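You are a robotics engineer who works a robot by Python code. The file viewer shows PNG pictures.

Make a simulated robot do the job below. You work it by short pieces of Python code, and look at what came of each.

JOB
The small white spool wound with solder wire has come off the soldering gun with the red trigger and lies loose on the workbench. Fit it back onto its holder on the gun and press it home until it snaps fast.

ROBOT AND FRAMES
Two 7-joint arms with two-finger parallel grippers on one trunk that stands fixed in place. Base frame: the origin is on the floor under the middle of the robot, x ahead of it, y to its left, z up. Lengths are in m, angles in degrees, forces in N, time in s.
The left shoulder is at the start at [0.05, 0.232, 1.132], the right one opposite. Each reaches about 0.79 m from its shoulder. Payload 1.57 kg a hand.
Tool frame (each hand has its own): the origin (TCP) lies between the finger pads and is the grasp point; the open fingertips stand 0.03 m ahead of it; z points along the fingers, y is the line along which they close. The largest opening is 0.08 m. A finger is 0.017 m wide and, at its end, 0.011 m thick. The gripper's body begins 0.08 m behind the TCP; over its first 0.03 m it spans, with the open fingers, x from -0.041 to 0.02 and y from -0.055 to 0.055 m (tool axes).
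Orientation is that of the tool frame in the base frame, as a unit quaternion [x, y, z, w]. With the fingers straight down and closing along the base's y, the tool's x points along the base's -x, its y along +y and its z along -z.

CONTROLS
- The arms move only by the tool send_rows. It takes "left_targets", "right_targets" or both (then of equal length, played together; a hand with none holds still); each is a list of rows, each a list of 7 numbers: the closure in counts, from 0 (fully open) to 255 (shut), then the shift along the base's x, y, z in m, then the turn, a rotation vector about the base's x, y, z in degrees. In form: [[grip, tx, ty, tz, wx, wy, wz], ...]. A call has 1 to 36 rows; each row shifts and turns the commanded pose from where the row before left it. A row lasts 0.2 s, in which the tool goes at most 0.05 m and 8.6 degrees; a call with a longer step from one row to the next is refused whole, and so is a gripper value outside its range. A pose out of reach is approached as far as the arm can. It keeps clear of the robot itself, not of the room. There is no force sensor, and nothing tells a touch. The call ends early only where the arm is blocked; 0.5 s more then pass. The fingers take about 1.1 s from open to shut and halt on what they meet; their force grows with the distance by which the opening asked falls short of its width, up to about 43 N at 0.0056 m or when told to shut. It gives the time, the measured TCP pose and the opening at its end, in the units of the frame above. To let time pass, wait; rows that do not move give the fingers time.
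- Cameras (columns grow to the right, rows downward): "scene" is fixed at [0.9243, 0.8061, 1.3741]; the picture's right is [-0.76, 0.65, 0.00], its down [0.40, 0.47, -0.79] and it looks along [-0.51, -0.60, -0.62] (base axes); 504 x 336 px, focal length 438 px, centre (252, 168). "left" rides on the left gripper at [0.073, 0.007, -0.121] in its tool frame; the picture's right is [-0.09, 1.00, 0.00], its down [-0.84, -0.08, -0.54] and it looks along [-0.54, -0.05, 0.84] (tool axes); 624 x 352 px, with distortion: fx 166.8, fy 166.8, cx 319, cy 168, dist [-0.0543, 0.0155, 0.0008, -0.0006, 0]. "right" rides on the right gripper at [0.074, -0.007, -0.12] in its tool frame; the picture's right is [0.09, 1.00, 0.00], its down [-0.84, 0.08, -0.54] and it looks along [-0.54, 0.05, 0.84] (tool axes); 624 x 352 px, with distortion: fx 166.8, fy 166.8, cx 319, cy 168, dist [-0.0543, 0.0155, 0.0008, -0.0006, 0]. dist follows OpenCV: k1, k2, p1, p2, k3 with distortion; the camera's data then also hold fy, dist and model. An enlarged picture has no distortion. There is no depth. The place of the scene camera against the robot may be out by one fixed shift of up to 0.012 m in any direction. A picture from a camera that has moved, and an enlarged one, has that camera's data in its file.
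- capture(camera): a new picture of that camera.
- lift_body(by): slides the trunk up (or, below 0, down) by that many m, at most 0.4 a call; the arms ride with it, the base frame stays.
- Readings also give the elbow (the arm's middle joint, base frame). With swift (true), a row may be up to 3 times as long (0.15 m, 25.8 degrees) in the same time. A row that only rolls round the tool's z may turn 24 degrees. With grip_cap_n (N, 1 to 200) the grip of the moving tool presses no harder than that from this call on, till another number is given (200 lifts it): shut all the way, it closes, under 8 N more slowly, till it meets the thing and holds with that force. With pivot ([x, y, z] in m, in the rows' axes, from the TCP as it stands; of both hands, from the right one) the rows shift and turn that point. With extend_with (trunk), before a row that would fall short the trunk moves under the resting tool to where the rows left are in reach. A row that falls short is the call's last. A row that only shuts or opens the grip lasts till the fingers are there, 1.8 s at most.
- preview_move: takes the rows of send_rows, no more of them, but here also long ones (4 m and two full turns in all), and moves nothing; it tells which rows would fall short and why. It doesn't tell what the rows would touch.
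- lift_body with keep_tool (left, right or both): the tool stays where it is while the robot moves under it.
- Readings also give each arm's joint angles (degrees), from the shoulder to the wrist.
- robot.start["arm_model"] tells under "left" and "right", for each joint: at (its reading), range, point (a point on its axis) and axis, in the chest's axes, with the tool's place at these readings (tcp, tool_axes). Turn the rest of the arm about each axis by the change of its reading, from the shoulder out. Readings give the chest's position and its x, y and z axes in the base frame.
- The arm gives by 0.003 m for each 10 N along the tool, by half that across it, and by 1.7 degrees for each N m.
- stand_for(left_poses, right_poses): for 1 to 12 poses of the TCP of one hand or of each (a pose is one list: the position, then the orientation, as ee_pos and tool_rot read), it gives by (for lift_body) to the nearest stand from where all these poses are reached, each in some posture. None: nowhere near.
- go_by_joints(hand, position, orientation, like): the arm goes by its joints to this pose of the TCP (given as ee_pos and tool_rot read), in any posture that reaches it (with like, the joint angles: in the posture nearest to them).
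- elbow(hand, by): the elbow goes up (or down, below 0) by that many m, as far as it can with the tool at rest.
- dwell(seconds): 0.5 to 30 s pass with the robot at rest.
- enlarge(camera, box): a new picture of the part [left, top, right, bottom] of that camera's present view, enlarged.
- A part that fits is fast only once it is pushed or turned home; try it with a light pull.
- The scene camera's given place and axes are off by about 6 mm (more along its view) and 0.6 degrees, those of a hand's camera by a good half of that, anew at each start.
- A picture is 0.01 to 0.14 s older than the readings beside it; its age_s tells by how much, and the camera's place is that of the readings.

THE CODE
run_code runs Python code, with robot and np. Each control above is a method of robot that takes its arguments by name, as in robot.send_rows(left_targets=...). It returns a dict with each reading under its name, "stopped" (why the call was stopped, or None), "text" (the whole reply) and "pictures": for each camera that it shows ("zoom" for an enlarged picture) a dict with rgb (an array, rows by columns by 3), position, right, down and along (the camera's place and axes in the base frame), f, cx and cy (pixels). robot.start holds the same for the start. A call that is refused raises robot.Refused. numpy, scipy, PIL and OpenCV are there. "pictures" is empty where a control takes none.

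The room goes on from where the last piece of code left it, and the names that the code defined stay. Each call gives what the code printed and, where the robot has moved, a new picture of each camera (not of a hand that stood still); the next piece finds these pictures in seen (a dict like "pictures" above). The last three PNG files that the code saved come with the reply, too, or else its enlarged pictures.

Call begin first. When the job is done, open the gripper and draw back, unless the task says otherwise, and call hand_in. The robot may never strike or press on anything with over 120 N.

Request:
begin()

```text
The code runs in /workdir/runs/start0.
t: 0.0
left_ee_pos: [0.3143, 0.4406, 1.0361]
left_tool_rot: [-0.001, 1.0, 0.001, 0.001]
left_gripper_width: 0.08
left_joint angles: [16.7, 113.9, -10.5, 112.6, 113.8, -87.9, 16.5]
left_elbow: [0.0349, 0.5052, 1.2473]
right_ee_pos: [0.4052, 0.0652, 1.0317]
right_tool_rot: [-0.001, 1.0, 0.0, 0.0]
right_gripper_width: 0.08
right_joint angles: [103.9, -0.6, -85.8, 77.8, -77.2, 96.8, -100.4]
right_elbow: [0.3347, -0.2059, 1.2034]
trunk travel left (down, up): [-0.3, 0.143]
chest position: [-0.0, -0.0003, 1.1316]
chest axes: [[1.0, 0.0004, 0.0], [-0.0004, 1.0, 0.0], [0.0, 0.0, 1.0]]
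at 0 s; pictures: scene, right, left
```

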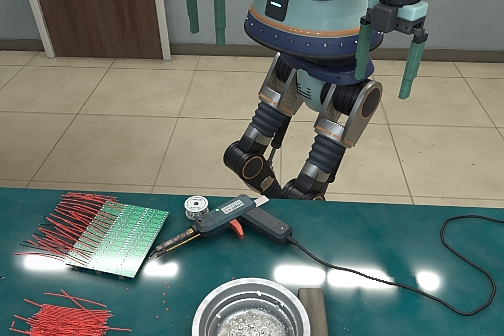

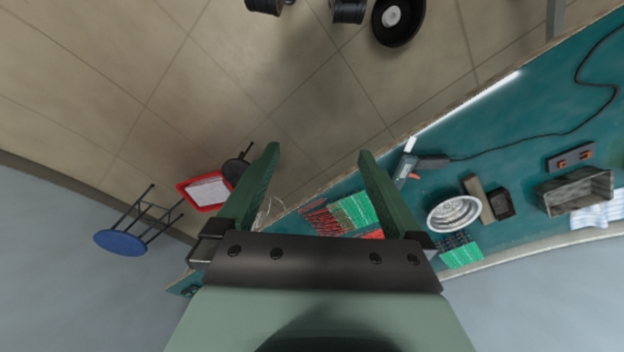

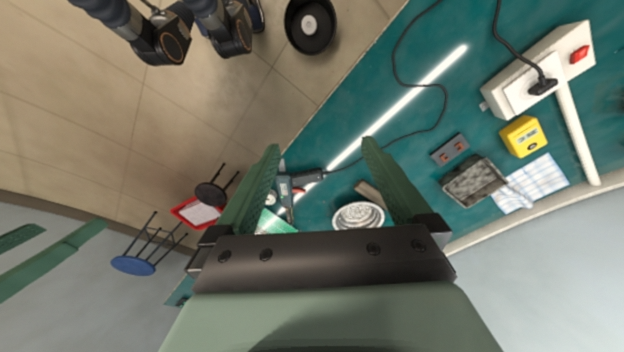

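```python
print(robot.start.keys())
for k,v in robot.start.items():
    if k not in('pictures','text'): print(k,v)
for c,p in robot.start['pictures'].items():
    print(c,{k:v for k,v in p.items() if k!='rgb'})
r=robot.enlarge(camera='scene',box=[140,175,308,287])
r=robot.enlarge(camera='scene',box=[175,185,259,241])
```

```text
dict_keys(['stopped', 'text', 't', 'left_ee_pos', 'left_tool_rot', 'left_gripper_width', 'left_joint angles', 'left_elbow', 'right_ee_pos', 'right_tool_rot', 'right_gripper_width', 'right_joint angles', 'right_elbow', 'trunk travel left (down, up)', 'chest position', 'chest axes', 'pictures', 'arm_model'])
stopped None
t 0.0
left_ee_pos [0.3143, 0.4406, 1.0361]
left_tool_rot [-0.001, 1.0, 0.001, 0.001]
left_gripper_width 0.08
left_joint angles [16.7, 113.9, -10.5, 112.6, 113.8, -87.9, 16.5]
left_elbow [0.0349, 0.5052, 1.2473]
right_ee_pos [0.4052, 0.0652, 1.0317]
right_tool_rot [-0.001, 1.0, 0.0, 0.0]
right_gripper_width 0.08
right_joint angles [103.9, -0.6, -85.8, 77.8, -77.2, 96.8, -100.4]
right_elbow [0.3347, -0.2059, 1.2034]
trunk travel left (down, up) [-0.3, 0.143]
chest position [-0.0, -0.0003, 1.1316]
chest axes [[1.0, 0.0004, 0.0], [-0.0004, 1.0, 0.0], [0.0, 0.0, 1.0]]
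arm_model {'left': {'at': [16.68, 113.86, -10.53, 112.55, 113.79, -87.88, 16.54], 'range': [[-66.0, 170.0], [-23.0, 147.0], [-147.0, 147.0], [2.0, 144.0], [-164.0, 164.0], [-115.0, 115.0], [-172.0, 172.0]], 'point': [[0.05, 0.1677, 0.0], [0.05, 0.2321, 0.0], [0.0397, 0.3129, 0.0342], [0.0356, 0.5029, 0.1166], [0.1285, 0.4946, 0.1214], [0.3142, 0.4399, 0.1145], [0.3143, 0.4399, 0.0595]], 'axis': [[0.0, -1.0, 0.0], [0.9579, 0.0, 0.2871], [0.1161, -0.9145, -0.3875], [0.0831, 0.3977, -0.9137], [-0.9586, 0.2825, 0.0358], [-0.2827, -0.9592, -0.0017], [-0.0017, -0.0013, 1.0]], 'slides': [False, False, False, False, False, False, False], 'tcp': [0.3146, 0.4401, -0.0955], 'tool_axes': [[-1.0, -0.0021, -0.0017], [-0.0021, 1.0, 0.0013], [0.0017, 0.0013, -1.0]]}, 'right': {'at': [103.91, -0.56, -85.77, 77.8, -77.18, 96.76, -100.38], 'range': [[-66.0, 170.0], [-23.0, 147.0], [-147.0, 147.0], [2.0, 144.0], [-164.0, 164.0], [-115.0, 115.0], [-172.0, 172.0]], 'point': [[0.05, -0.1677, 0.0], [0.05, -0.2321, 0.0], [0.1358, -0.2312, 0.0212], [0.3353, -0.2093, 0.0722], [0.3707, -0.1242, 0.0874], [0.4053, 0.0651, 0.1104], [0.4053, 0.0651, 0.0554]], 'axis': [[0.0, -1.0, 0.0], [0.2404, 0.0, -0.9707], [0.9706, 0.0098, 0.2404], [-0.2391, -0.0738, 0.9682], [0.1786, 0.9768, 0.1185], [-0.9837, 0.1799, -0.0001], [0.0002, 0.0008, -1.0]], 'slides': [False, False, False, False, False, False, False], 'tcp': [0.4053, 0.0653, -0.0996], 'tool_axes': [[-1.0, -0.0003, -0.0002], [-0.0003, 1.0, 0.0008], [0.0002, 0.0008, -1.0]]}}
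scene {'position': array([0.9243, 0.8061, 1.3741]), 'right': array([-0.7575,  0.6528,  0.    ]), 'down': array([ 0.4034,  0.4682, -0.7862]), 'along': array([-0.5132, -0.5955, -0.618 ]), 'f': 438.5, 'cx': 252.0, 'cy': 168.0, 'age_s': 0.03}
right {'position': array([0.3305, 0.0586, 1.1541]), 'right': array([-0.0936,  0.9956, -0.    ]), 'down': array([0.8363, 0.0786, 0.5426]), 'along': array([ 0.5402,  0.0508, -0.84  ]), 'f': 166.8, 'cx': 319.0, 'cy': 168.0, 'fy': 166.8, 'dist': array([-0.0543,  0.0155,  0.0008, -0.0006,  0.    ]), 'model': 'radial', 'age_s': 0.045}
left {'position': array([0.2404, 0.445 , 1.1559]), 'right': array([0.0899, 0.996 , 0.0028]), 'down': array([ 0.837 , -0.0771,  0.5417]), 'along': array([ 0.5397, -0.0463, -0.8405]), 'f': 166.8, 'cx': 319.0, 'cy': 168.0, 'fy': 166.8, 'dist': array([-0.0543,  0.0155,  0.0008, -0.0006,  0.    ]), 'model': 'radial', 'age_s': 0.033}
at 0 s; pictures: 002_zoom.png, 003_zoom.png
```

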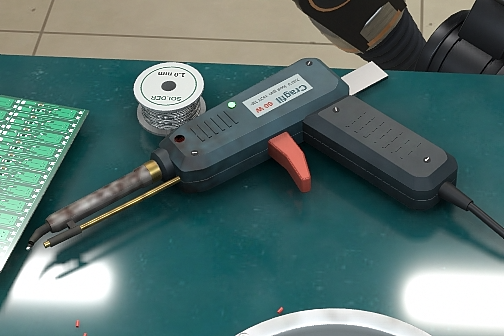

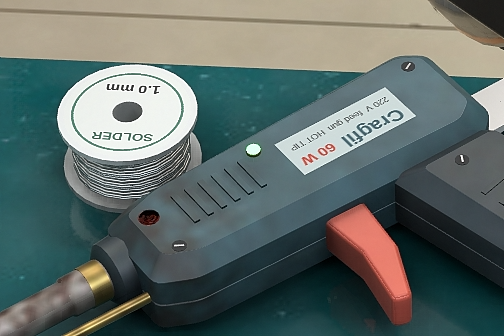

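```python
r=robot.enlarge(camera='scene',box=[230,180,290,220])
r=robot.enlarge(camera='right',box=[370,120,470,200])
r=robot.enlarge(camera='left',box=[250,150,350,230])
print({k:v for k,v in r['pictures']['zoom'].items() if k!='rgb'})
```

```text
{'position': array([0.2404, 0.445 , 1.1559]), 'right': array([0.0899, 0.996 , 0.0028]), 'down': array([ 0.837 , -0.0771,  0.5417]), 'along': array([ 0.5397, -0.0463, -0.8405]), 'f': 720.7, 'cx': 395.5, 'cy': 78.6, 'age_s': 0.033}
at 0 s; pictures: 004_zoom.png, 005_zoom.png, 006_zoom.png
```

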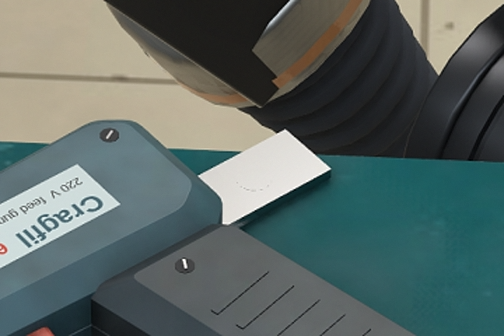

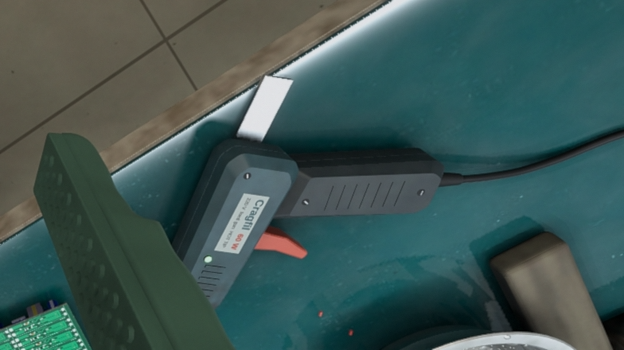

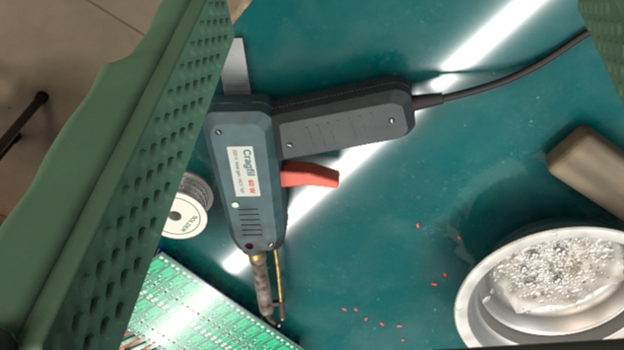

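```python
import cv2
from scipy.spatial.transform import Rotation as R
from PIL import Image
np.set_printoptions(precision=4,suppress=True)
def ray(p,u,v):
    if 'dist' in p and p.get('dist') is not None:
        K=np.array([[p['f'],0,p['cx']],[0,p.get('fy',p['f']),p['cy']],[0,0,1]])
        x,y=cv2.undistortPoints(np.array([[[u,v]]],float),K,np.array(p['dist'],float))[0,0]
    else:
        x=(u-p['cx'])/p['f'];y=(v-p['cy'])/p['f']
    d=np.array(p['right'])*x+np.array(p['down'])*y+np.array(p['along'])
    return np.array(p['position'],float),d/np.linalg.norm(d)
def tri(*obs):
    A=np.zeros((3,3));b=np.zeros(3);rs=[]
    for p,u,v in obs:
        o,d=ray(p,u,v);M=np.eye(3)-np.outer(d,d);A+=M;b+=M@o;rs.append((o,d))
    X=np.linalg.solve(A,b)
    return X,[round(float(np.linalg.norm(np.cross(X-o,d))),4) for o,d in rs]
def onz(p,u,v,z):
    o,d=ray(p,u,v);return o+d*(z-o[2])/d[2]
def proj(p,X):
    q=np.array(X)-p['position'];x,y,z=q@p['right'],q@p['down'],q@p['along']
    if 'dist' in p:
        K=np.array([[p['f'],0,p['cx']],[0,p.get('fy',p['f']),p['cy']],[0,0,1]])
        return cv2.projectPoints(np.array([[x,y,z]]),np.zeros(3),np.zeros(3),K,np.array(p['dist'],float))[0].ravel()
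    return np.array([p['cx']+p['f']*x/z,p['cy']+p['f']*y/z])
def Z(cam,box):
    return robot.enlarge(camera=cam,box=[int(b) for b in box])['pictures']['zoom']
s1=Z('scene',[140,175,308,287]); r1=Z('right',[370,120,470,200]); l1=Z('left',[250,150,350,230])
print('screw rear top',tri((s1,309,62),(r1,247,176),(l1,218,132)))
print('screw grip 1',tri((s1,336,108),(r1,306,202),(l1,290,145)))
print('screw grip 2',tri((s1,426,159),(r1,421,193),(l1,392,121)))
print('led',tri((s1,231,104),(r1,208,260),(l1,235,205)))
print('plate corner',tri((s1,371,61),(r1,264,76)))
print('plate corner2',tri((s1,388,75),(r1,293,80),(l1,243,38)))
print('spool top',tri((s1,169,85),(l1,175,215)))
print('trigger tip',tri((s1,306,186),(r1,303,254),(l1,337,180)))
print('red bit',tri((s1,281,310),(r1,321,314),(l1,417,226)))
print('tip',tri((s1,28,246),(l1,279,327)))
```

```text
screw rear top (array([0.5135, 0.3029, 0.7887]), [0.0039, 0.0059, 0.0074])
screw grip 1 (array([0.5283, 0.347 , 0.788 ]), [0.0038, 0.0061, 0.0072])
screw grip 2 (array([0.5155, 0.4154, 0.7871]), [0.0035, 0.0068, 0.0067])
led (array([0.5766, 0.3009, 0.7887]), [0.0035, 0.0055, 0.0072])
plate corner (array([0.4631, 0.3037, 0.7655]), [0.0029, 0.0029])
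plate corner2 (array([0.4616, 0.3247, 0.7607]), [0.0043, 0.0064, 0.0075])
spool top (array([0.5881, 0.252 , 0.7774]), [0.0053, 0.0053])
trigger tip (array([0.5755, 0.3727, 0.7721]), [0.0022, 0.0069, 0.007])
red bit (array([0.639 , 0.4245, 0.7558]), [0.0025, 0.0067, 0.0058])
tip (array([0.7263, 0.3024, 0.7684]), [0.0041, 0.0041])
at 0 s; pictures: 007_zoom.png, 008_zoom.png, 009_zoom.png
```

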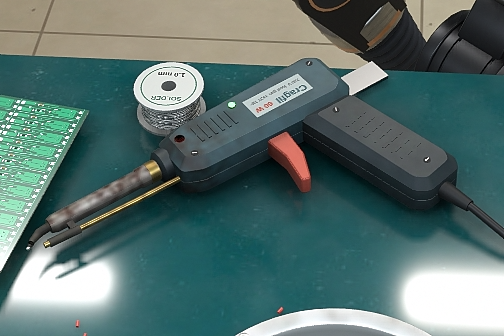

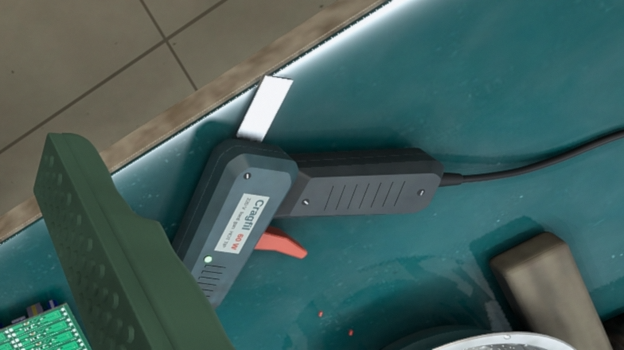

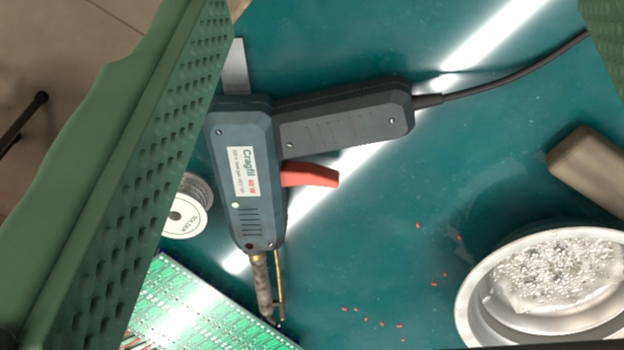

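```python
S=dict(robot.start)
G={'left':0,'right':0}
def upd(r):
    for k,v in r.items():
        if k not in('pictures','text'): S[k]=v
    if r.get('stopped'): print('STOPPED',r['stopped'])
    return r
def pos(h): return np.array(S[h+'_ee_pos'],float)
def rot(h): return R.from_quat(S[h+'_tool_rot'])
def mk(z,y=None,x=None):
    z=np.array(z,float);z/=np.linalg.norm(z)
    if y is not None:
        y=np.array(y,float);y-=z*(y@z);y/=np.linalg.norm(y);x=np.cross(y,z)
    else:
        x=np.array(x,float);x-=z*(x@z);x/=np.linalg.norm(x);y=np.cross(z,x)
    return R.from_matrix(np.c_[x,y,z])
def rows_to(h,p=None,r=None,g=None,step=0.03,astep=6,p0=None,r0=None):
    p0=pos(h) if p0 is None else p0; r0=rot(h) if r0 is None else r0
    d=np.zeros(3) if p is None else np.array(p)-p0
    w=np.zeros(3) if r is None else (r*r0.inv()).as_rotvec(degrees=True)
    n=int(max(1,np.ceil(np.linalg.norm(d)/step),np.ceil(np.linalg.norm(w)/astep)))
    g=G[h] if g is None else g
    return [[g,*map(float,d/n),*map(float,w/n)] for i in range(n)]
def send(h,rows,**kw):
    for i in range(0,len(rows),36):
        r=upd(robot.send_rows(**{h+'_targets':rows[i:i+36]},**kw))
        G[h]=rows[min(i+35,len(rows)-1)][0]
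        if r.get('stopped'): break
    return r
def st(h):
    print(h,'t',S['t'],'p',pos(h),'z',rot(h).as_matrix()[:,2],'y',rot(h).as_matrix()[:,1],'w',S[h+'_gripper_width'],'q',S[h+'_joint angles'],'elb',S[h+'_elbow'])
def goto(h,p=None,r=None,g=None,step=0.03,astep=6,**kw):
    res=send(h,rows_to(h,p,r,g,step,astep),**kw); st(h); return res
def prev(h,p=None,r=None):
    rows=rows_to(h,p,r,None,0.05,8.5)
    print(robot.preview_move(**{h+'_targets':rows})['text'])
sc=robot.start['pictures']['scene']
for uv in [(0,188),(180,195),(330,201),(503,209)]: print('edge',onz(sc,*uv,0.75))
for n,uv in dict(pcb1=(168,211),pcb2=(135,278),pcb3=(68,264),bowl=(250,305),block=(312,290),cord1=(330,270),cord2=(450,305),cord3=(490,285),cord4=(443,230)).items(): print(n,onz(sc,*uv,0.755))
down=mk([0,0,-1],y=[0,1,0])
prev('left',[0.52,0.31,0.92],down)
```

```text
edge [ 0.8675 -0.1     0.75  ]
edge [0.5834 0.175  0.75  ]
edge [0.3551 0.3968 0.75  ]
edge [0.1038 0.6454 0.75  ]
pcb1 [0.6317 0.2052 0.755 ]
pcb2 [0.7649 0.3108 0.755 ]
pcb3 [0.8404 0.2052 0.755 ]
bowl [0.6492 0.4819 0.755 ]
block [0.5509 0.528  0.755 ]
cord1 [0.496  0.5197 0.755 ]
cord2 [0.4016 0.6954 0.755 ]
cord3 [0.3135 0.7191 0.755 ]
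cord4 [0.2568 0.5981 0.755 ]
every row is in reach
at 0 s; pictures: scene
```

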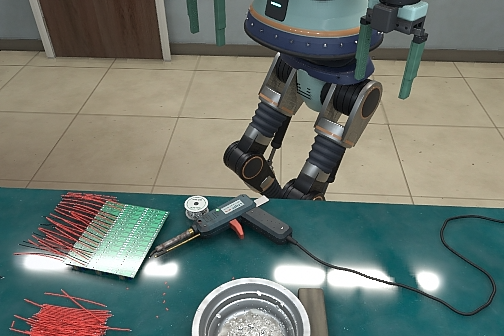

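```python
goto('left',[0.50,0.33,0.90],down)
la=robot.capture(camera='left')['pictures']['left']
l2=Z('left',[250,100,400,240])
```

```text
left t 2.3 p [0.4993 0.3288 0.8991] z [ 0.002  0.002 -1.   ] y [-0.004  1.     0.002] w 0.08 q [-58.0, 141.6, 31.0, 82.9, 123.7, -59.9, 22.2] elb [0.2591, 0.4056, 1.2425]
at 2 s; pictures: scene, left, 014_zoom.png
```

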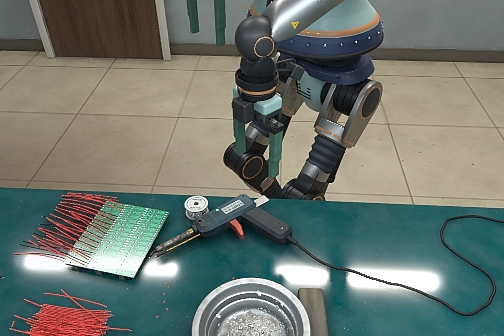

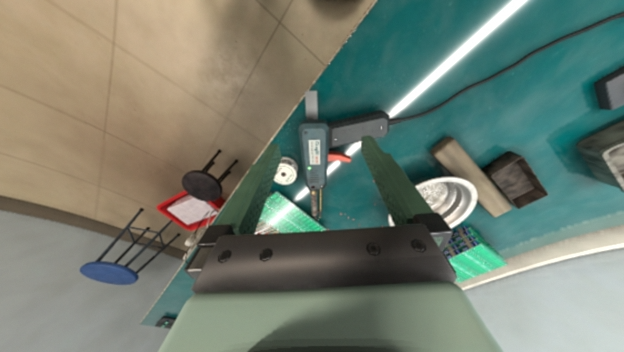

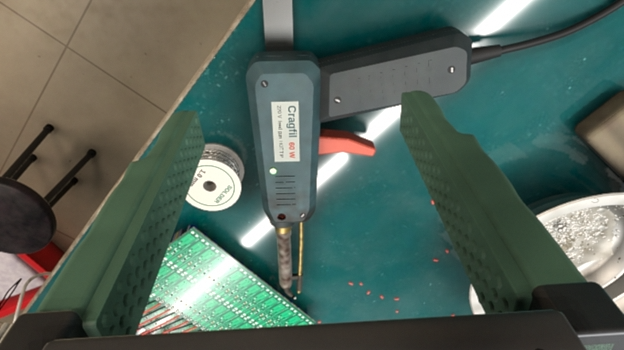

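```python
l3=Z('left',[282,80,342,135])
goto('left',[0.42,0.45,1.0],down)
a=np.radians(60);t=np.radians(15)
zz=np.array([np.cos(a)*np.cos(t),np.sin(a)*np.cos(t),-np.sin(t)])
Rv=mk(zz,x=[0,0,-1])
print(Rv.as_matrix())
prev('right',[0.42,0.20,0.83],Rv)
```

```text
left t 4.0 p [0.4209 0.4498 0.9999] z [-0.006 -0.004 -1.   ] y [ 0.006  1.    -0.004] w 0.08 q [-28.7, 121.0, 19.1, 89.8, 117.8, -78.3, 9.2] elb [0.1414, 0.4789, 1.259]
[[-0.1294 -0.866   0.483 ]
 [-0.2241  0.5     0.8365]
 [-0.9659  0.     -0.2588]]
right hand would fall short: row 9, 10, 11 (row 9: joint 5 at its end (1 is at the shoulder); short by 0.017 m and 6.0 degrees; another posture of the arm reaches the last pose; with extend_with the robot looks for a place from which the rows are in reach)
at 4 s; pictures: scene, left, 016_zoom.png
```

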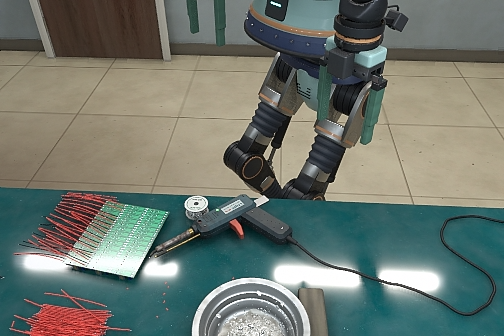

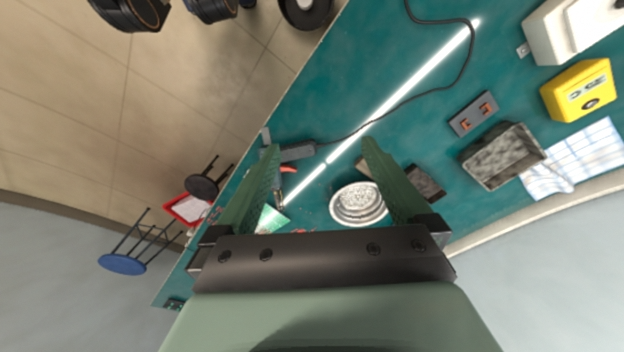

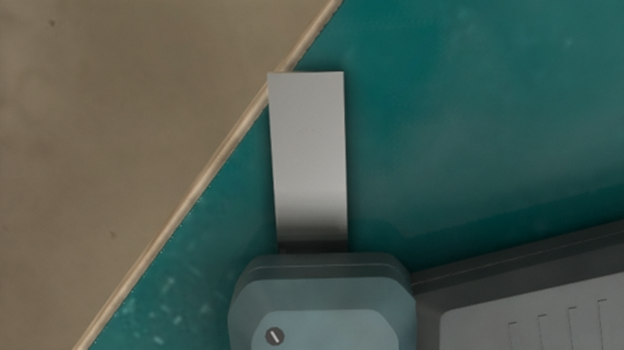

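```python
from scipy.optimize import least_squares
AM=robot.start['arm_model']
def fk(h,q,cz=None,full=False):
    m=AM[h];Rm=np.eye(3);t=np.zeros(3);pts=[]
    for i in range(7):
        p=np.array(m['point'][i]);ax=np.array(m['axis'][i]);ax=ax/np.linalg.norm(ax)
        pts.append(Rm@p+t)
        Ri=R.from_rotvec(ax*np.radians(q[i]-m['at'][i])).as_matrix()
        t=t+Rm@(p-Ri@p);Rm=Rm@Ri
    c=np.array([0,0,S['chest position'][2] if cz is None else cz])
    P=Rm@np.array(m['tcp'])+t+c; A=Rm@np.array(m['tool_axes']).T
    if full: return P,R.from_matrix(A),np.array(pts)+c
    return P,R.from_matrix(A)
def ik(h,p,r,q0,cz=None,wreg=0.002,margin=3):
    lo=np.array(AM[h]['range'])[:,0]+margin;hi=np.array(AM[h]['range'])[:,1]-margin
    q0=np.clip(q0,lo+.1,hi-.1)
    def f(q):
        P,A=fk(h,q,cz);return np.r_[(P-p)*100,(A*r.inv()).as_rotvec()*20,(q-q0)*wreg]
    s=least_squares(f,q0,bounds=(lo,hi),max_nfev=60)
    return s.x,np.linalg.norm(s.fun[:6])
def iks(h,p,r,n=12,cz=None):
    out=[];rg=np.array(AM[h]['range']);rs=np.random.RandomState(0)
    for i in range(n):
        q0=np.array(S[h+'_joint angles'],float) if i==0 else rs.uniform(rg[:,0],rg[:,1])*0.7
        q,e=ik(h,np.array(p),r,q0,cz)
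        if e<0.1: out.append(q)
    return out
print(fk('left',S['left_joint angles'])[0],pos('left'))
for nm,xx in dict(camdown=[0,0,-1],camright=[1,-0.5,0],camleft=[-1,0.5,0],camup=[0,0,1]).items():
    r=mk(zz,x=xx);print(nm);prev('right',[0.42,0.20,0.83],r)
    for q in iks('right',[0.42,0.20,0.83],r,6): print('   ',q.round(0),fk('right',q,full=True)[2][3])
```

```text
[0.421  0.4503 1.0013] [0.4209 0.4498 0.9999]
camdown
right hand would fall short: row 9, 10, 11 (row 9: joint 5 at its end (1 is at the shoulder); short by 0.017 m and 6.0 degrees; another posture of the arm reaches the last pose; with extend_with the robot looks for a place from which the rows are in reach)
    [   2.  -20.  -30.   87. -145.   38.  127.] [ 0.0745 -0.1219  0.8593]
    [ 48.   8. -90.  88. -21. -23.  73.] [ 0.2674 -0.2525  0.9334]
    [  5. -15. -36.  87.  35. -35. -45.] [ 0.0908 -0.1454  0.8528]
camright
right hand would fall short: row 15, 16, 17, 18, 19 (row 15: joint 2, 5 at its end (1 is at the shoulder); short by 0.011 m and 7.0 degrees; another posture of the arm reaches the last pose; with extend_with the robot looks for a place from which the rows are in reach)
    [   2.  -20.  -30.   87. -145.   38.   36.] [ 0.0744 -0.1219  0.8593]
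    [  18.   -2.  -54.   87. -155.   25.   78.] [ 0.1524 -0.2064  0.8564]
    [ 46.   8. -89.  88. 161.  23. 159.] [ 0.2631 -0.2524  0.9288]
    [ 46.   8. -89.  87. 161.  23. 159.] [ 0.263  -0.2524  0.9287]
    [ 23.   1. -60.  88.  19. -23. -89.] [ 0.1726 -0.2205  0.8638]
camleft
every row is in reach
    [  18.   -2.  -54.   87. -155.   25. -102.] [ 0.153  -0.2069  0.8565]
    [  21.    0.  -58.   87. -159.   24.  -94.] [ 0.1649 -0.2154  0.8606]
    [ 31.   5. -71.  87.   4. -21. 117.] [ 0.2092 -0.2397  0.8836]
    [ 24.   2. -62.  87.  17. -22.  95.] [ 0.1786 -0.2242  0.8664]
    [ 19.  -1. -55.  87.  24. -25.  79.] [ 0.155  -0.2084  0.8571]
    [  61.    6. -107.   87.  -32.  -30. -169.] [ 0.3062 -0.2426  0.9857]
camup
every row is in reach
    [ 54.   7. -98.  88. -27. -26. -92.] [ 0.2877 -0.2501  0.9579]
    [  10.   -9.  -43.   87. -148.   31.  -33.] [ 0.1127 -0.1709  0.8501]
    [  80.   -5. -131.   88.  -35.  -43.  -46.] [ 0.3358 -0.1922  1.07  ]
    [ 10.  -9. -44.  87.  32. -30. 149.] [ 0.1161 -0.1745  0.8502]
    [  1. -20. -30.  87.  35. -38. 127.] [ 0.0743 -0.1219  0.8592]
    [  39.    7.  -80.   88.   -9.  -21. -129.] [ 0.239  -0.2493  0.9059]
at 4 s; pictures: scene
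```

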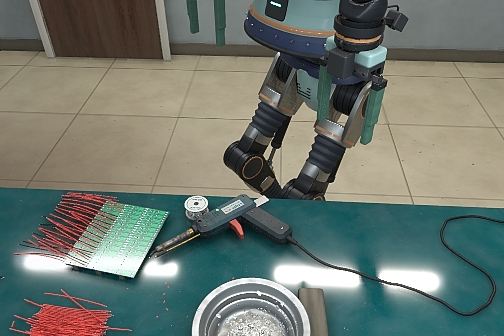

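```python
Rv=mk([0.5,0.866,-0.1],x=[-1,0.5,0])
goto('right',[0.40,0.15,0.92],Rv)
goto('right',[0.42,0.20,0.785],Rv)
ra=robot.capture(camera='right')['pictures']['right']
def ZX(cam,X,w=60,p=None):
    p=robot.capture(camera=cam)['pictures'][cam] if p is None else p
    u,v=proj(p,X);H,W=p['rgb'].shape[:2];h=w*H/W
    u=np.clip(u,w/2,W-w/2);v=np.clip(v,h/2,H-h/2)
    return Z(cam,[round(u-w/2),round(v-h/2),round(u+w/2),round(v+h/2)])
r2=ZX('right',[0.48,0.31,0.765],104,ra)
```

```text
right t 7.6 p [0.4011 0.1508 0.9203] z [ 0.4942  0.8632 -0.1031] y [0.049  0.0907 0.9947] w 0.08 q [22.0, 11.5, -58.0, 108.9, -163.8, 25.6, -80.7] elb [0.1691, -0.2738, 0.8654]
right t 9.1 p [0.4175 0.2008 0.7853] z [ 0.4998  0.8609 -0.0948] y [0.042  0.0853 0.9955] w 0.08 q [21.8, 1.3, -64.9, 73.7, -142.9, -2.0, -107.0] elb [0.1682, -0.2225, 0.8634]
at 9 s; pictures: scene, right, 028_zoom.png
```

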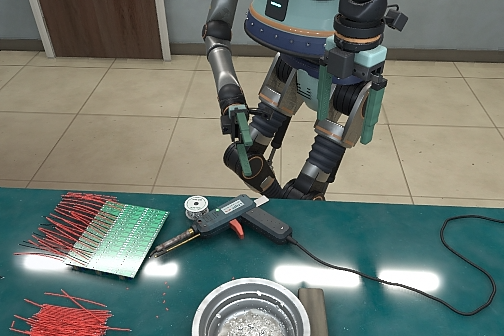

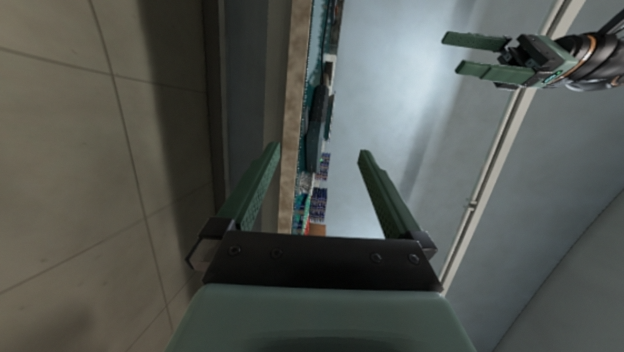

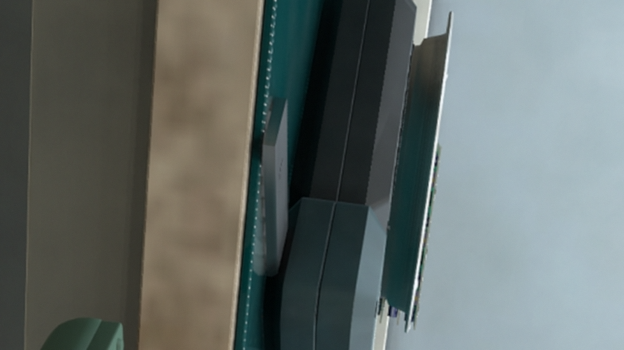

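```python
def save(p,name,k=0,gain=1.0,scale=1,gamma=1.0):
    a=np.rot90(p['rgb'],k).astype(float)/255
    a=(np.clip(a*gain,0,1)**gamma*255).astype(np.uint8)
    im=Image.fromarray(a)
    if scale!=1: im=im.resize((int(im.width*scale),int(im.height*scale)),Image.LANCZOS)
    im.save(name)
r3=ZX('right',[0.48,0.31,0.76],60,ra)
save(r3,'a.png',1,1.5,1.5,0.7)
r4=ZX('right',[0.5,0.31,0.77],200,ra)
save(r4,'b.png',1,1.2,1.5,0.7)
```

```text
at 9 s; pictures: a.png, b.png
```

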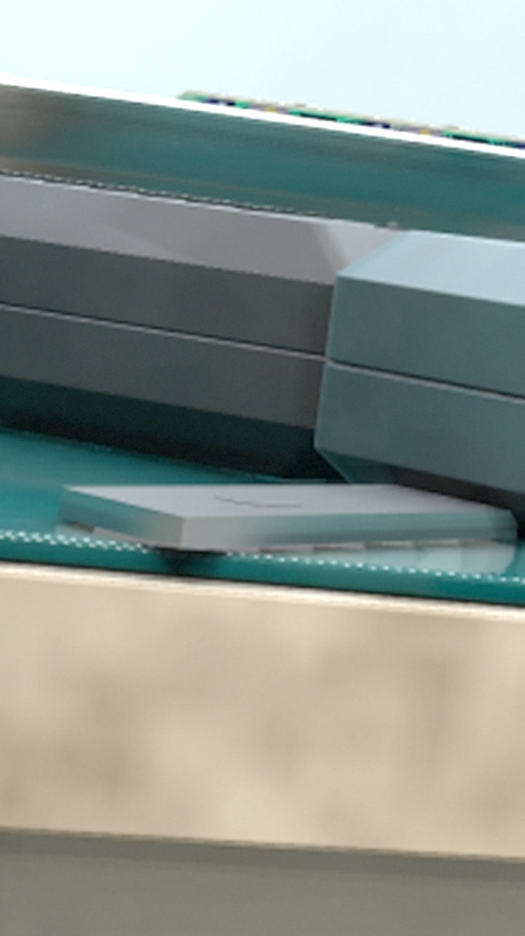

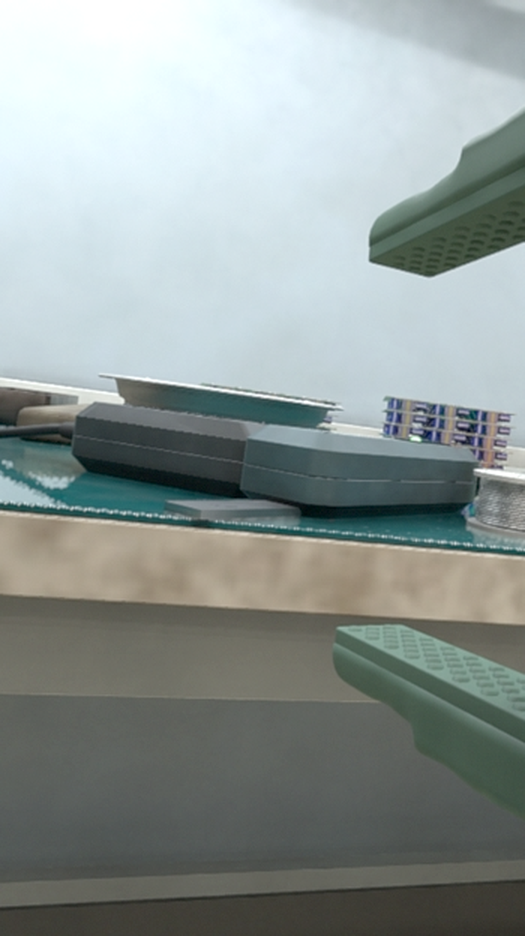

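```python
goto('right',[0.43,0.225,0.83],Rv)
Rv2=mk([0.35,0.85,-0.45],x=[-1,0.4,0])
goto('right',[0.47,0.27,0.84],Rv2)
rb=robot.capture(camera='right')['pictures']['right']
r5=ZX('right',[0.48,0.31,0.765],80,rb)
save(r5,'a.png',1,1.2,1.5,0.8)
r6=ZX('right',[0.588,0.252,0.765],80,rb)
save(r6,'b.png',1,1.2,1.5,0.8)
```

```text
right t 11.7 p [0.4291 0.2229 0.8306] z [ 0.5008  0.86   -0.0979] y [0.0441 0.0876 0.9952] w 0.08 q [59.2, 0.2, -110.0, 77.0, -57.1, -32.9, -144.0] elb [0.299, -0.2179, 0.9715]
right t 13.0 p [0.473  0.2709 0.8394] z [ 0.3362  0.8318 -0.4416] y [0.1652 0.4096 0.8972] w 0.08 q [80.2, -15.0, -122.0, 60.4, -19.8, -8.3, -150.0] elb [0.3246, -0.1402, 1.0718]
at 13 s; pictures: scene, right, a.png, b.png
```

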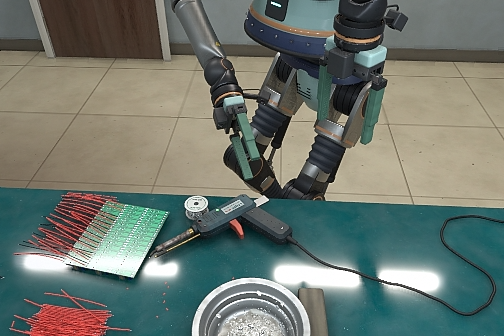

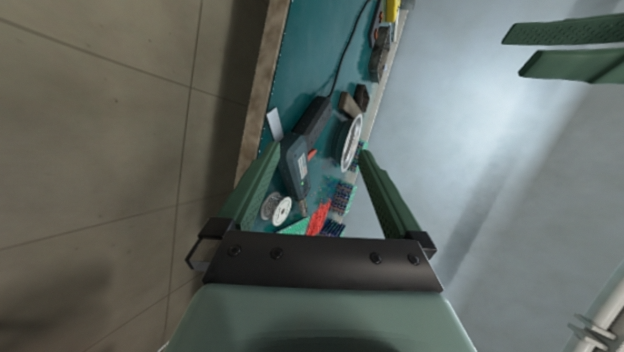

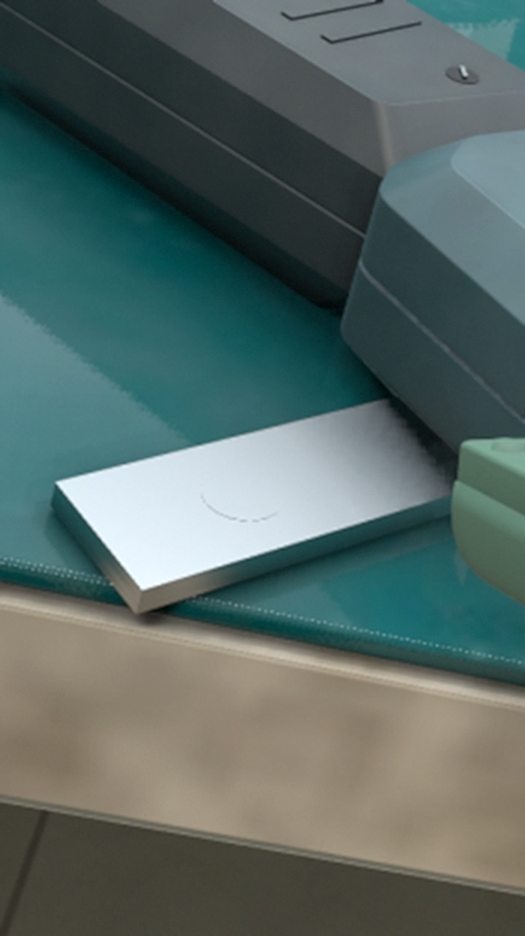

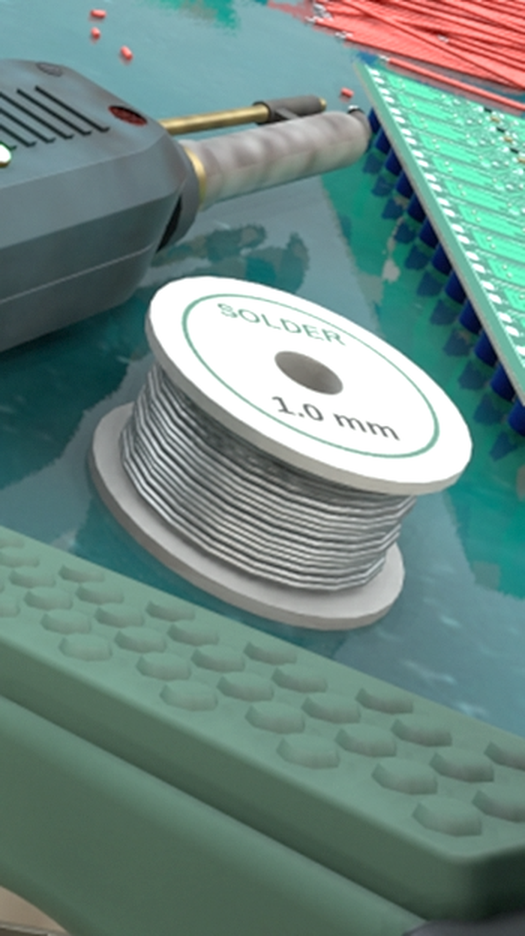

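```python
def un(p,x,y,s=1.5):
    W=p['rgb'].shape[1]
    return (p,W-(y+.5)/s-.5,(x+.5)/s-.5)
A=tri(un(r5,138,589),un(r3,182,516),(l3,267,73));print('corner -y',A)
B=tri(un(r5,55,483),un(r3,62,487),(l3,343,71));print('corner +y',B)
print('right only',tri(un(r5,138,589),un(r3,182,516)),tri(un(r5,55,483),un(r3,62,487)))
print('bottom',tri(un(r5,135,613),un(r3,180,548)))
zt=A[0][2]
print('far edge',onz(*un(r5,385,399),zt),'near edge',onz(*un(r5,450,496),zt))
print('ring',[onz(*un(r5,*q),zt) for q in [(201,490),(204,502),(222,516),(245,521),(265,519),(278,512)]])
print('l3 edges',onz(l3,277,240,zt),onz(l3,347,240,zt),onz(l3,267,73,zt),onz(l3,343,71,zt))
print('spool top',tri(un(r6,308,372),(l2,208,186)), tri(un(r6,308,372),(l2,208,186),(l1,175,215)))
print('screw',tri(un(r5,461,73),(l2,337,99)))
```

```text
corner -y (array([0.464 , 0.3078, 0.7566]), [0.0015, 0.003, 0.0045])
corner +y (array([0.4654, 0.3253, 0.7563]), [0.0017, 0.0031, 0.0048])
right only (array([0.4659, 0.3066, 0.7568]), [0.0008, 0.0008]) (array([0.4672, 0.3238, 0.7567]), [0.0007, 0.0007])
bottom (array([0.4662, 0.3066, 0.7538]), [0.0007, 0.0007])
far edge [0.5085 0.3214 0.7566] near edge [0.5037 0.304  0.7566]
ring [array([0.4795, 0.317 , 0.7566]), array([0.4787, 0.3153, 0.7566]), array([0.4791, 0.3126, 0.7566]), array([0.4807, 0.3109, 0.7566]), array([0.4828, 0.3102, 0.7566]), array([0.4847, 0.3105, 0.7566])]
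l3 edges [0.4991 0.3079 0.7566] [0.5007 0.3255 0.7566] [0.4605 0.3106 0.7566] [0.4616 0.3283 0.7566]
spool top (array([0.5923, 0.2534, 0.7762]), [0.0017, 0.0017]) (array([0.5909, 0.2539, 0.7749]), [0.0034, 0.001, 0.0037])
screw (array([0.5311, 0.3486, 0.7831]), [0.0032, 0.0032])
at 13 s; pictures: none, as the robot has not moved
```

```python
goto('right',[0.42,0.19,0.83],Rv)
goto('right',[0.42,0.19,0.80],Rv)
goto('left',[0.48,0.315,0.92],down,g=130)
goto('left',[0.48,0.315,0.83],down)
lb=robot.capture(camera='left')['pictures']['left']
l4=ZX('left',[0.4835,0.315,0.757],104,lb)
print(proj(l4,[0.4835,0.3152,0.7566]))
```

```text
right t 14.2 p [0.4192 0.1911 0.8306] z [ 0.5034  0.8583 -0.0992] y [0.0446 0.0889 0.995 ] w 0.08 q [58.5, 6.9, -109.4, 85.1, -57.1, -34.0, -147.4] elb [0.2953, -0.2499, 0.9739]
right t 15.0 p [0.4194 0.1904 0.8014] z [ 0.4947  0.8637 -0.0962] y [0.0421 0.0868 0.9953] w 0.08 q [54.6, 5.5, -109.7, 78.3, -67.3, -32.7, -139.2] elb [0.2864, -0.242, 0.9542]
left t 16.7 p [0.4785 0.3167 0.919 ] z [ 0.004  0.    -1.   ] y [-0.004  1.    -0.   ] w 0.0391 q [-52.3, 140.2, 29.8, 90.4, 122.3, -60.2, 26.7] elb [0.2459, 0.4109, 1.2601]
left t 17.7 p [0.4795 0.3138 0.8321] z [ 0.004  0.    -1.   ] y [-0.002  1.    -0.   ] w 0.0391 q [-64.7, 142.4, 29.3, 87.4, 118.6, -49.7, 28.3] elb [0.2744, 0.402, 1.2155]
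[315.2514 175.2769]
at 18 s; pictures: scene, right, left, 043_zoom.png
```

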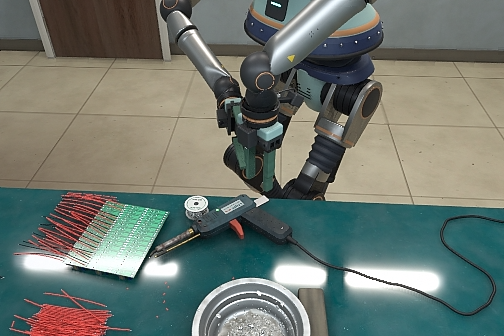

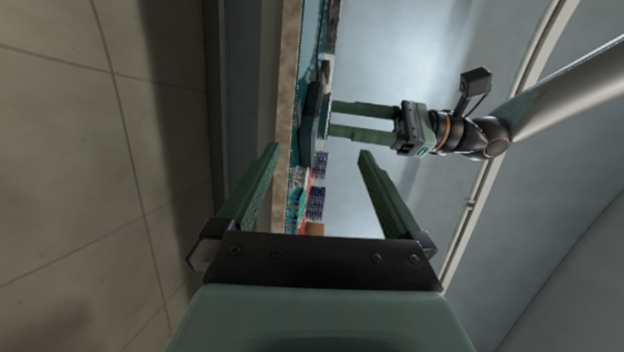

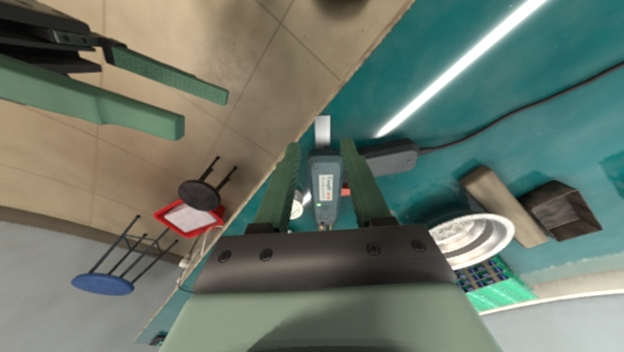

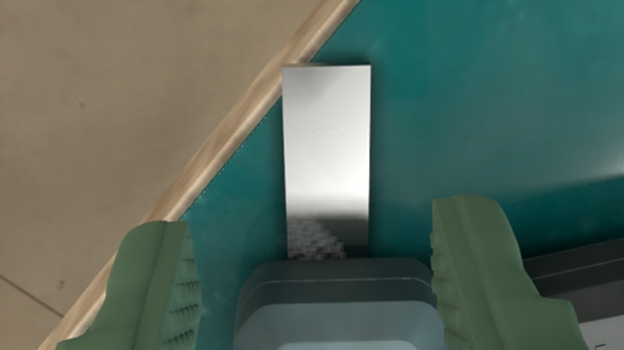

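```python
goto('left',[0.482,0.315,0.794],down,step=0.012)
rc=robot.capture(camera='right')['pictures']['right']
r7=ZX('right',[0.4835,0.315,0.77],90,rc)
save(r7,'a.png',1,1.2,1.5,0.8)
lc=robot.capture(camera='left')['pictures']['left']
l5=ZX('left',[0.4835,0.315,0.757],104,lc);save(l5,'b.png',0,1,1.5)
```

```text
left t 18.6 p [0.48   0.3144 0.8063] z [ 0.002 -0.    -1.   ] y [0.004 1.    0.   ] w 0.0391 q [-66.6, 146.2, 24.4, 85.5, 123.6, -44.1, 25.1] elb [0.2854, 0.3916, 1.2147]
at 19 s; pictures: scene, left, a.png, b.png
```

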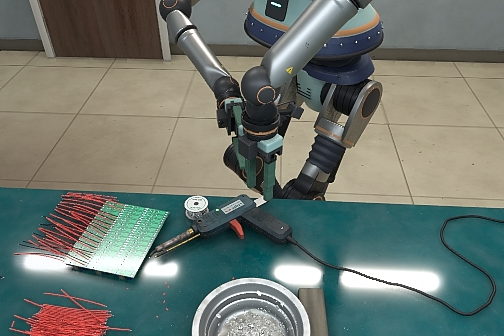

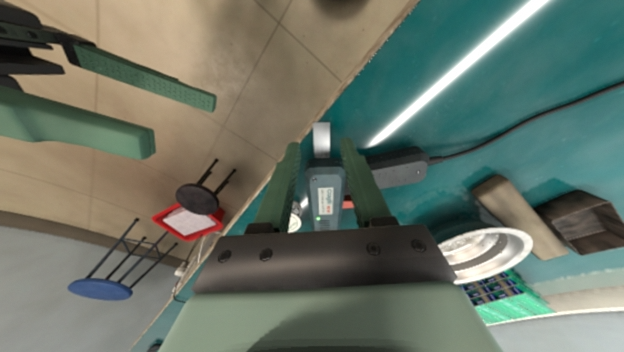

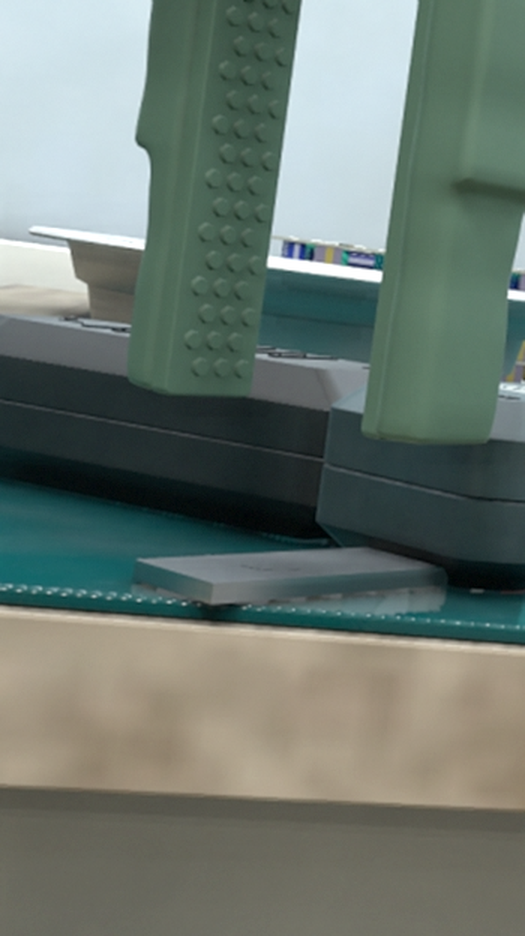

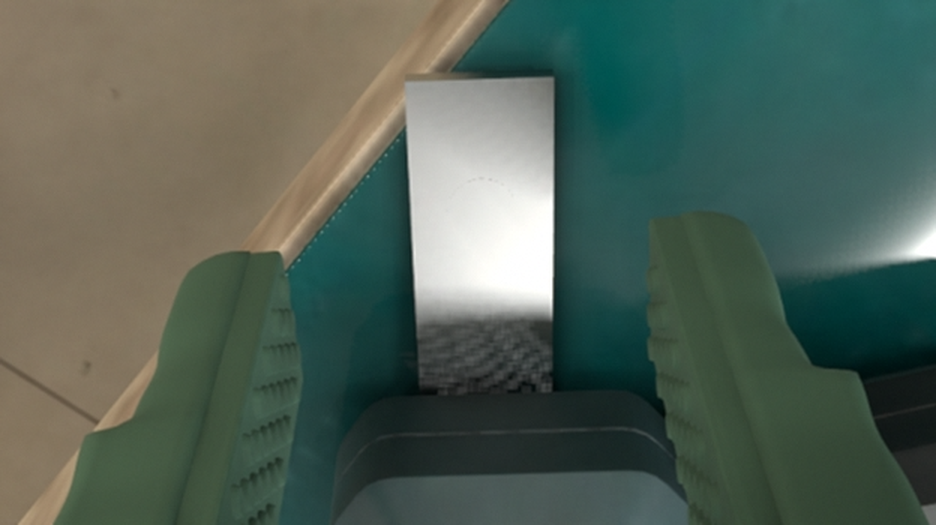

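```python
goto('left',[0.48,0.315,0.90],down)
print(S['chest position'])
dx=mk([0,0,-1],y=[1,0,0]);dxm=mk([0,0,-1],y=[-1,0,0])
for nm,p,r in [('place',[0.4835,0.315,0.79],down),('pick+',[0.592,0.253,0.79],dx),('pick-',[0.592,0.253,0.79],dxm)]:
    print(nm)
    for q in iks('left',p,r,8): print('   ',q.round(0),fk('left',q,full=True)[2][3])
```

```text
left t 19.9 p [0.4818 0.3149 0.8986] z [-0.004 -0.006 -1.   ] y [-0.004  1.    -0.006] w 0.0391 q [-55.6, 140.2, 30.8, 89.2, 121.5, -58.7, 26.7] elb [0.2522, 0.4128, 1.2491]
[0.0001, -0.0002, 1.1312]
place
    [  32.   22.  -10.   83.   26. -112.    7.] [0.2134 0.3393 0.91  ]
    [ 70.  51. -86.  83.  79. -78.  33.] [0.2394 0.4486 1.0649]
    [106. -15. 144.  83.  61.  45. 131.] [0.3317 0.1692 1.1931]
    [  76.   51.  -94.   83.  -97.   74. -147.] [0.2442 0.4486 1.0805]
    [  35.   31.  -23.   83.   40. -107.   16.] [0.213  0.3788 0.9336]
    [  46.  -20.   46.   83.  -44. -104.  -40.] [0.2609 0.1449 0.944 ]
pick+
    [  68.   20.  -65.   40. -116.   85.  107.] [0.3156 0.3166 1.0341]
    [  84.   20. -113.   40.  -74.   70.  108.] [0.33   0.3177 1.0938]
    [ 58.  -5.  20.  40. 161.  96.  81.] [0.309  0.2153 0.9906]
    [ 58.  10. -24.  40.  25. -95. -83.] [0.3074 0.2775 0.9941]
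    [ 59.  13. -31.  40.  32. -94. -81.] [0.3083 0.2866 0.9991]
    [  63.  -12.   47.   40.  -46.  -90. -107.] [0.3153 0.1829 1.0116]
pick-
    [ 60.  -9.  32.  40. -31. -94.  77.] [0.3115 0.1991 0.9982]
    [ 62.  16. -43.  40.  44. -91. 102.] [0.3104 0.3    1.0099]
    [ 76.  22. -89.  40.  85. -77. 109.] [0.3225 0.3233 1.0636]
    [ 57.   1.   3.  40.  -2. -97.  87.] [0.307  0.2398 0.9862]
    [  84.   20. -114.   40.  -73.   69.  -72.] [0.3304 0.317  1.0951]
    [ 57.   2.   0.  40.   1. -97.  88.] [0.3068 0.2436 0.9861]
    [ 68. -16.  64.  40. -62. -86.  69.] [0.3205 0.1696 1.0308]
at 20 s; pictures: scene, left
```

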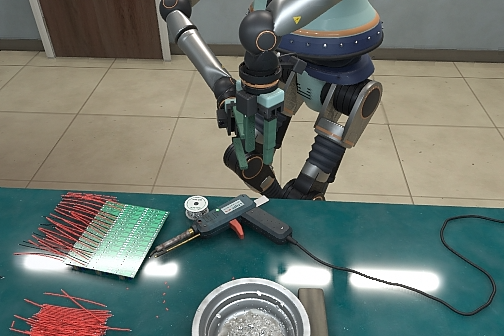

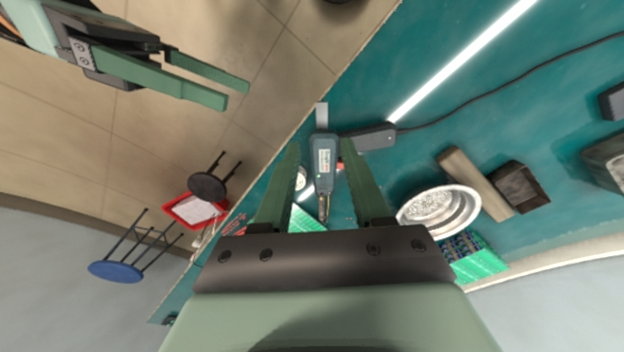

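```python
goto('left',[0.48,0.40,1.0],down)
r=upd(robot.go_by_joints(hand='left',position=[0.48,0.38,0.98],orientation=list(map(float,down.as_quat())),like=[80,50,-86,90,85,-85,35]))
print(r['text']);st('left')
prev('left',[0.4835,0.315,0.79],down)
```

```text
left t 21.3 p [0.4792 0.4011 1.0003] z [ 0.002  0.002 -1.   ] y [0.006 1.    0.002] w 0.0391 q [-43.0, 131.8, 29.8, 80.9, 123.1, -76.1, 12.1] elb [0.1998, 0.4438, 1.2708]
t: 26.2
left_ee_pos: [0.4798, 0.3793, 0.9802]
left_tool_rot: [-0.001, 1.0, 0.0, 0.001]
left_gripper_width: 0.0391
left_joint angles: [87.8, 59.5, -76.6, 84.1, 87.6, -101.2, 24.3]
left_elbow: [0.2155, 0.4735, 1.1327]
right_ee_pos: [0.4193, 0.1904, 0.801]
right_tool_rot: [0.186, 0.718, 0.648, 0.175]
right_gripper_width: 0.08
right_joint angles: [54.9, 4.9, -111.0, 77.1, -68.1, -33.5, -137.4]
right_elbow: [0.2856, -0.2363, 0.9631]
trunk travel left (down, up): [-0.3, 0.143]
chest position: [0.0005, -0.0009, 1.1374]
chest axes: [[1.0, 0.0, 0.0003], [0.0, 1.0, 0.0001], [-0.0003, -0.0001, 1.0]]
left t 26.2 p [0.4798 0.3793 0.9802] z [ 0.002  0.    -1.   ] y [-0.002  1.    -0.   ] w 0.0391 q [87.8, 59.5, -76.6, 84.1, 87.6, -101.2, 24.3] elb [0.2155, 0.4735, 1.1327]
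every row is in reach
at 26 s; pictures: scene, left
```

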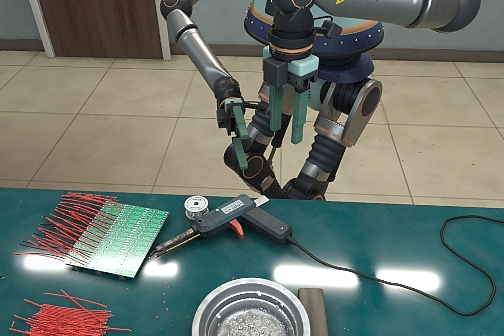

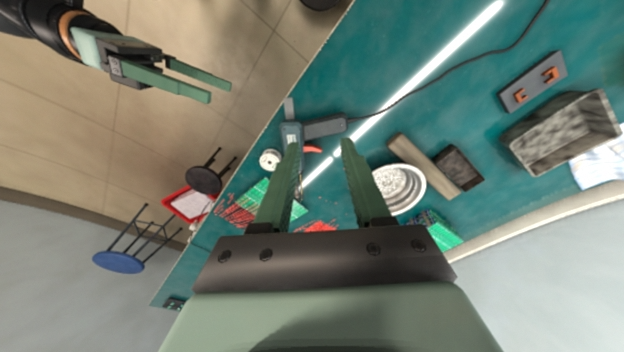

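```python
goto('left',[0.482,0.315,0.86],down)
goto('left',[0.482,0.315,0.81],down,step=0.015)
goto('left',[0.482,0.315,0.794],down,step=0.008)
def look(X=[0.4835,0.315,0.77],w=90,wl=104):
    global rc,lc,rz,lz
    rc=robot.capture(camera='right')['pictures']['right']
    rz=ZX('right',X,w,rc)
    save(rz,'a.png',1,1.2,1.5,0.8)
    lc=robot.capture(camera='left')['pictures']['left']
    lz=ZX('left',X,wl,lc);save(lz,'b.png',0,1,1.5)
look()
```

```text
left t 27.7 p [0.4837 0.3167 0.8592] z [ 0.002  0.    -1.   ] y [-0.002  1.    -0.   ] w 0.0391 q [74.1, 53.4, -79.8, 87.5, 80.6, -86.8, 33.6] elb [0.2339, 0.4574, 1.0875]
left t 28.8 p [0.4814 0.3149 0.8094] z [ 0.     0.002 -1.   ] y [0.006 1.    0.002] w 0.0391 q [70.4, 52.0, -83.4, 85.2, 78.7, -80.1, 33.0] elb [0.2347, 0.4519, 1.0722]
left t 29.6 p [0.481  0.3134 0.7948] z [-0.002 -0.002 -1.   ] y [-0.002  1.    -0.002] w 0.0391 q [68.9, 51.3, -83.7, 84.0, 77.9, -78.4, 33.2] elb [0.2376, 0.452, 1.0669]
at 30 s; pictures: scene, left, a.png, b.png
```

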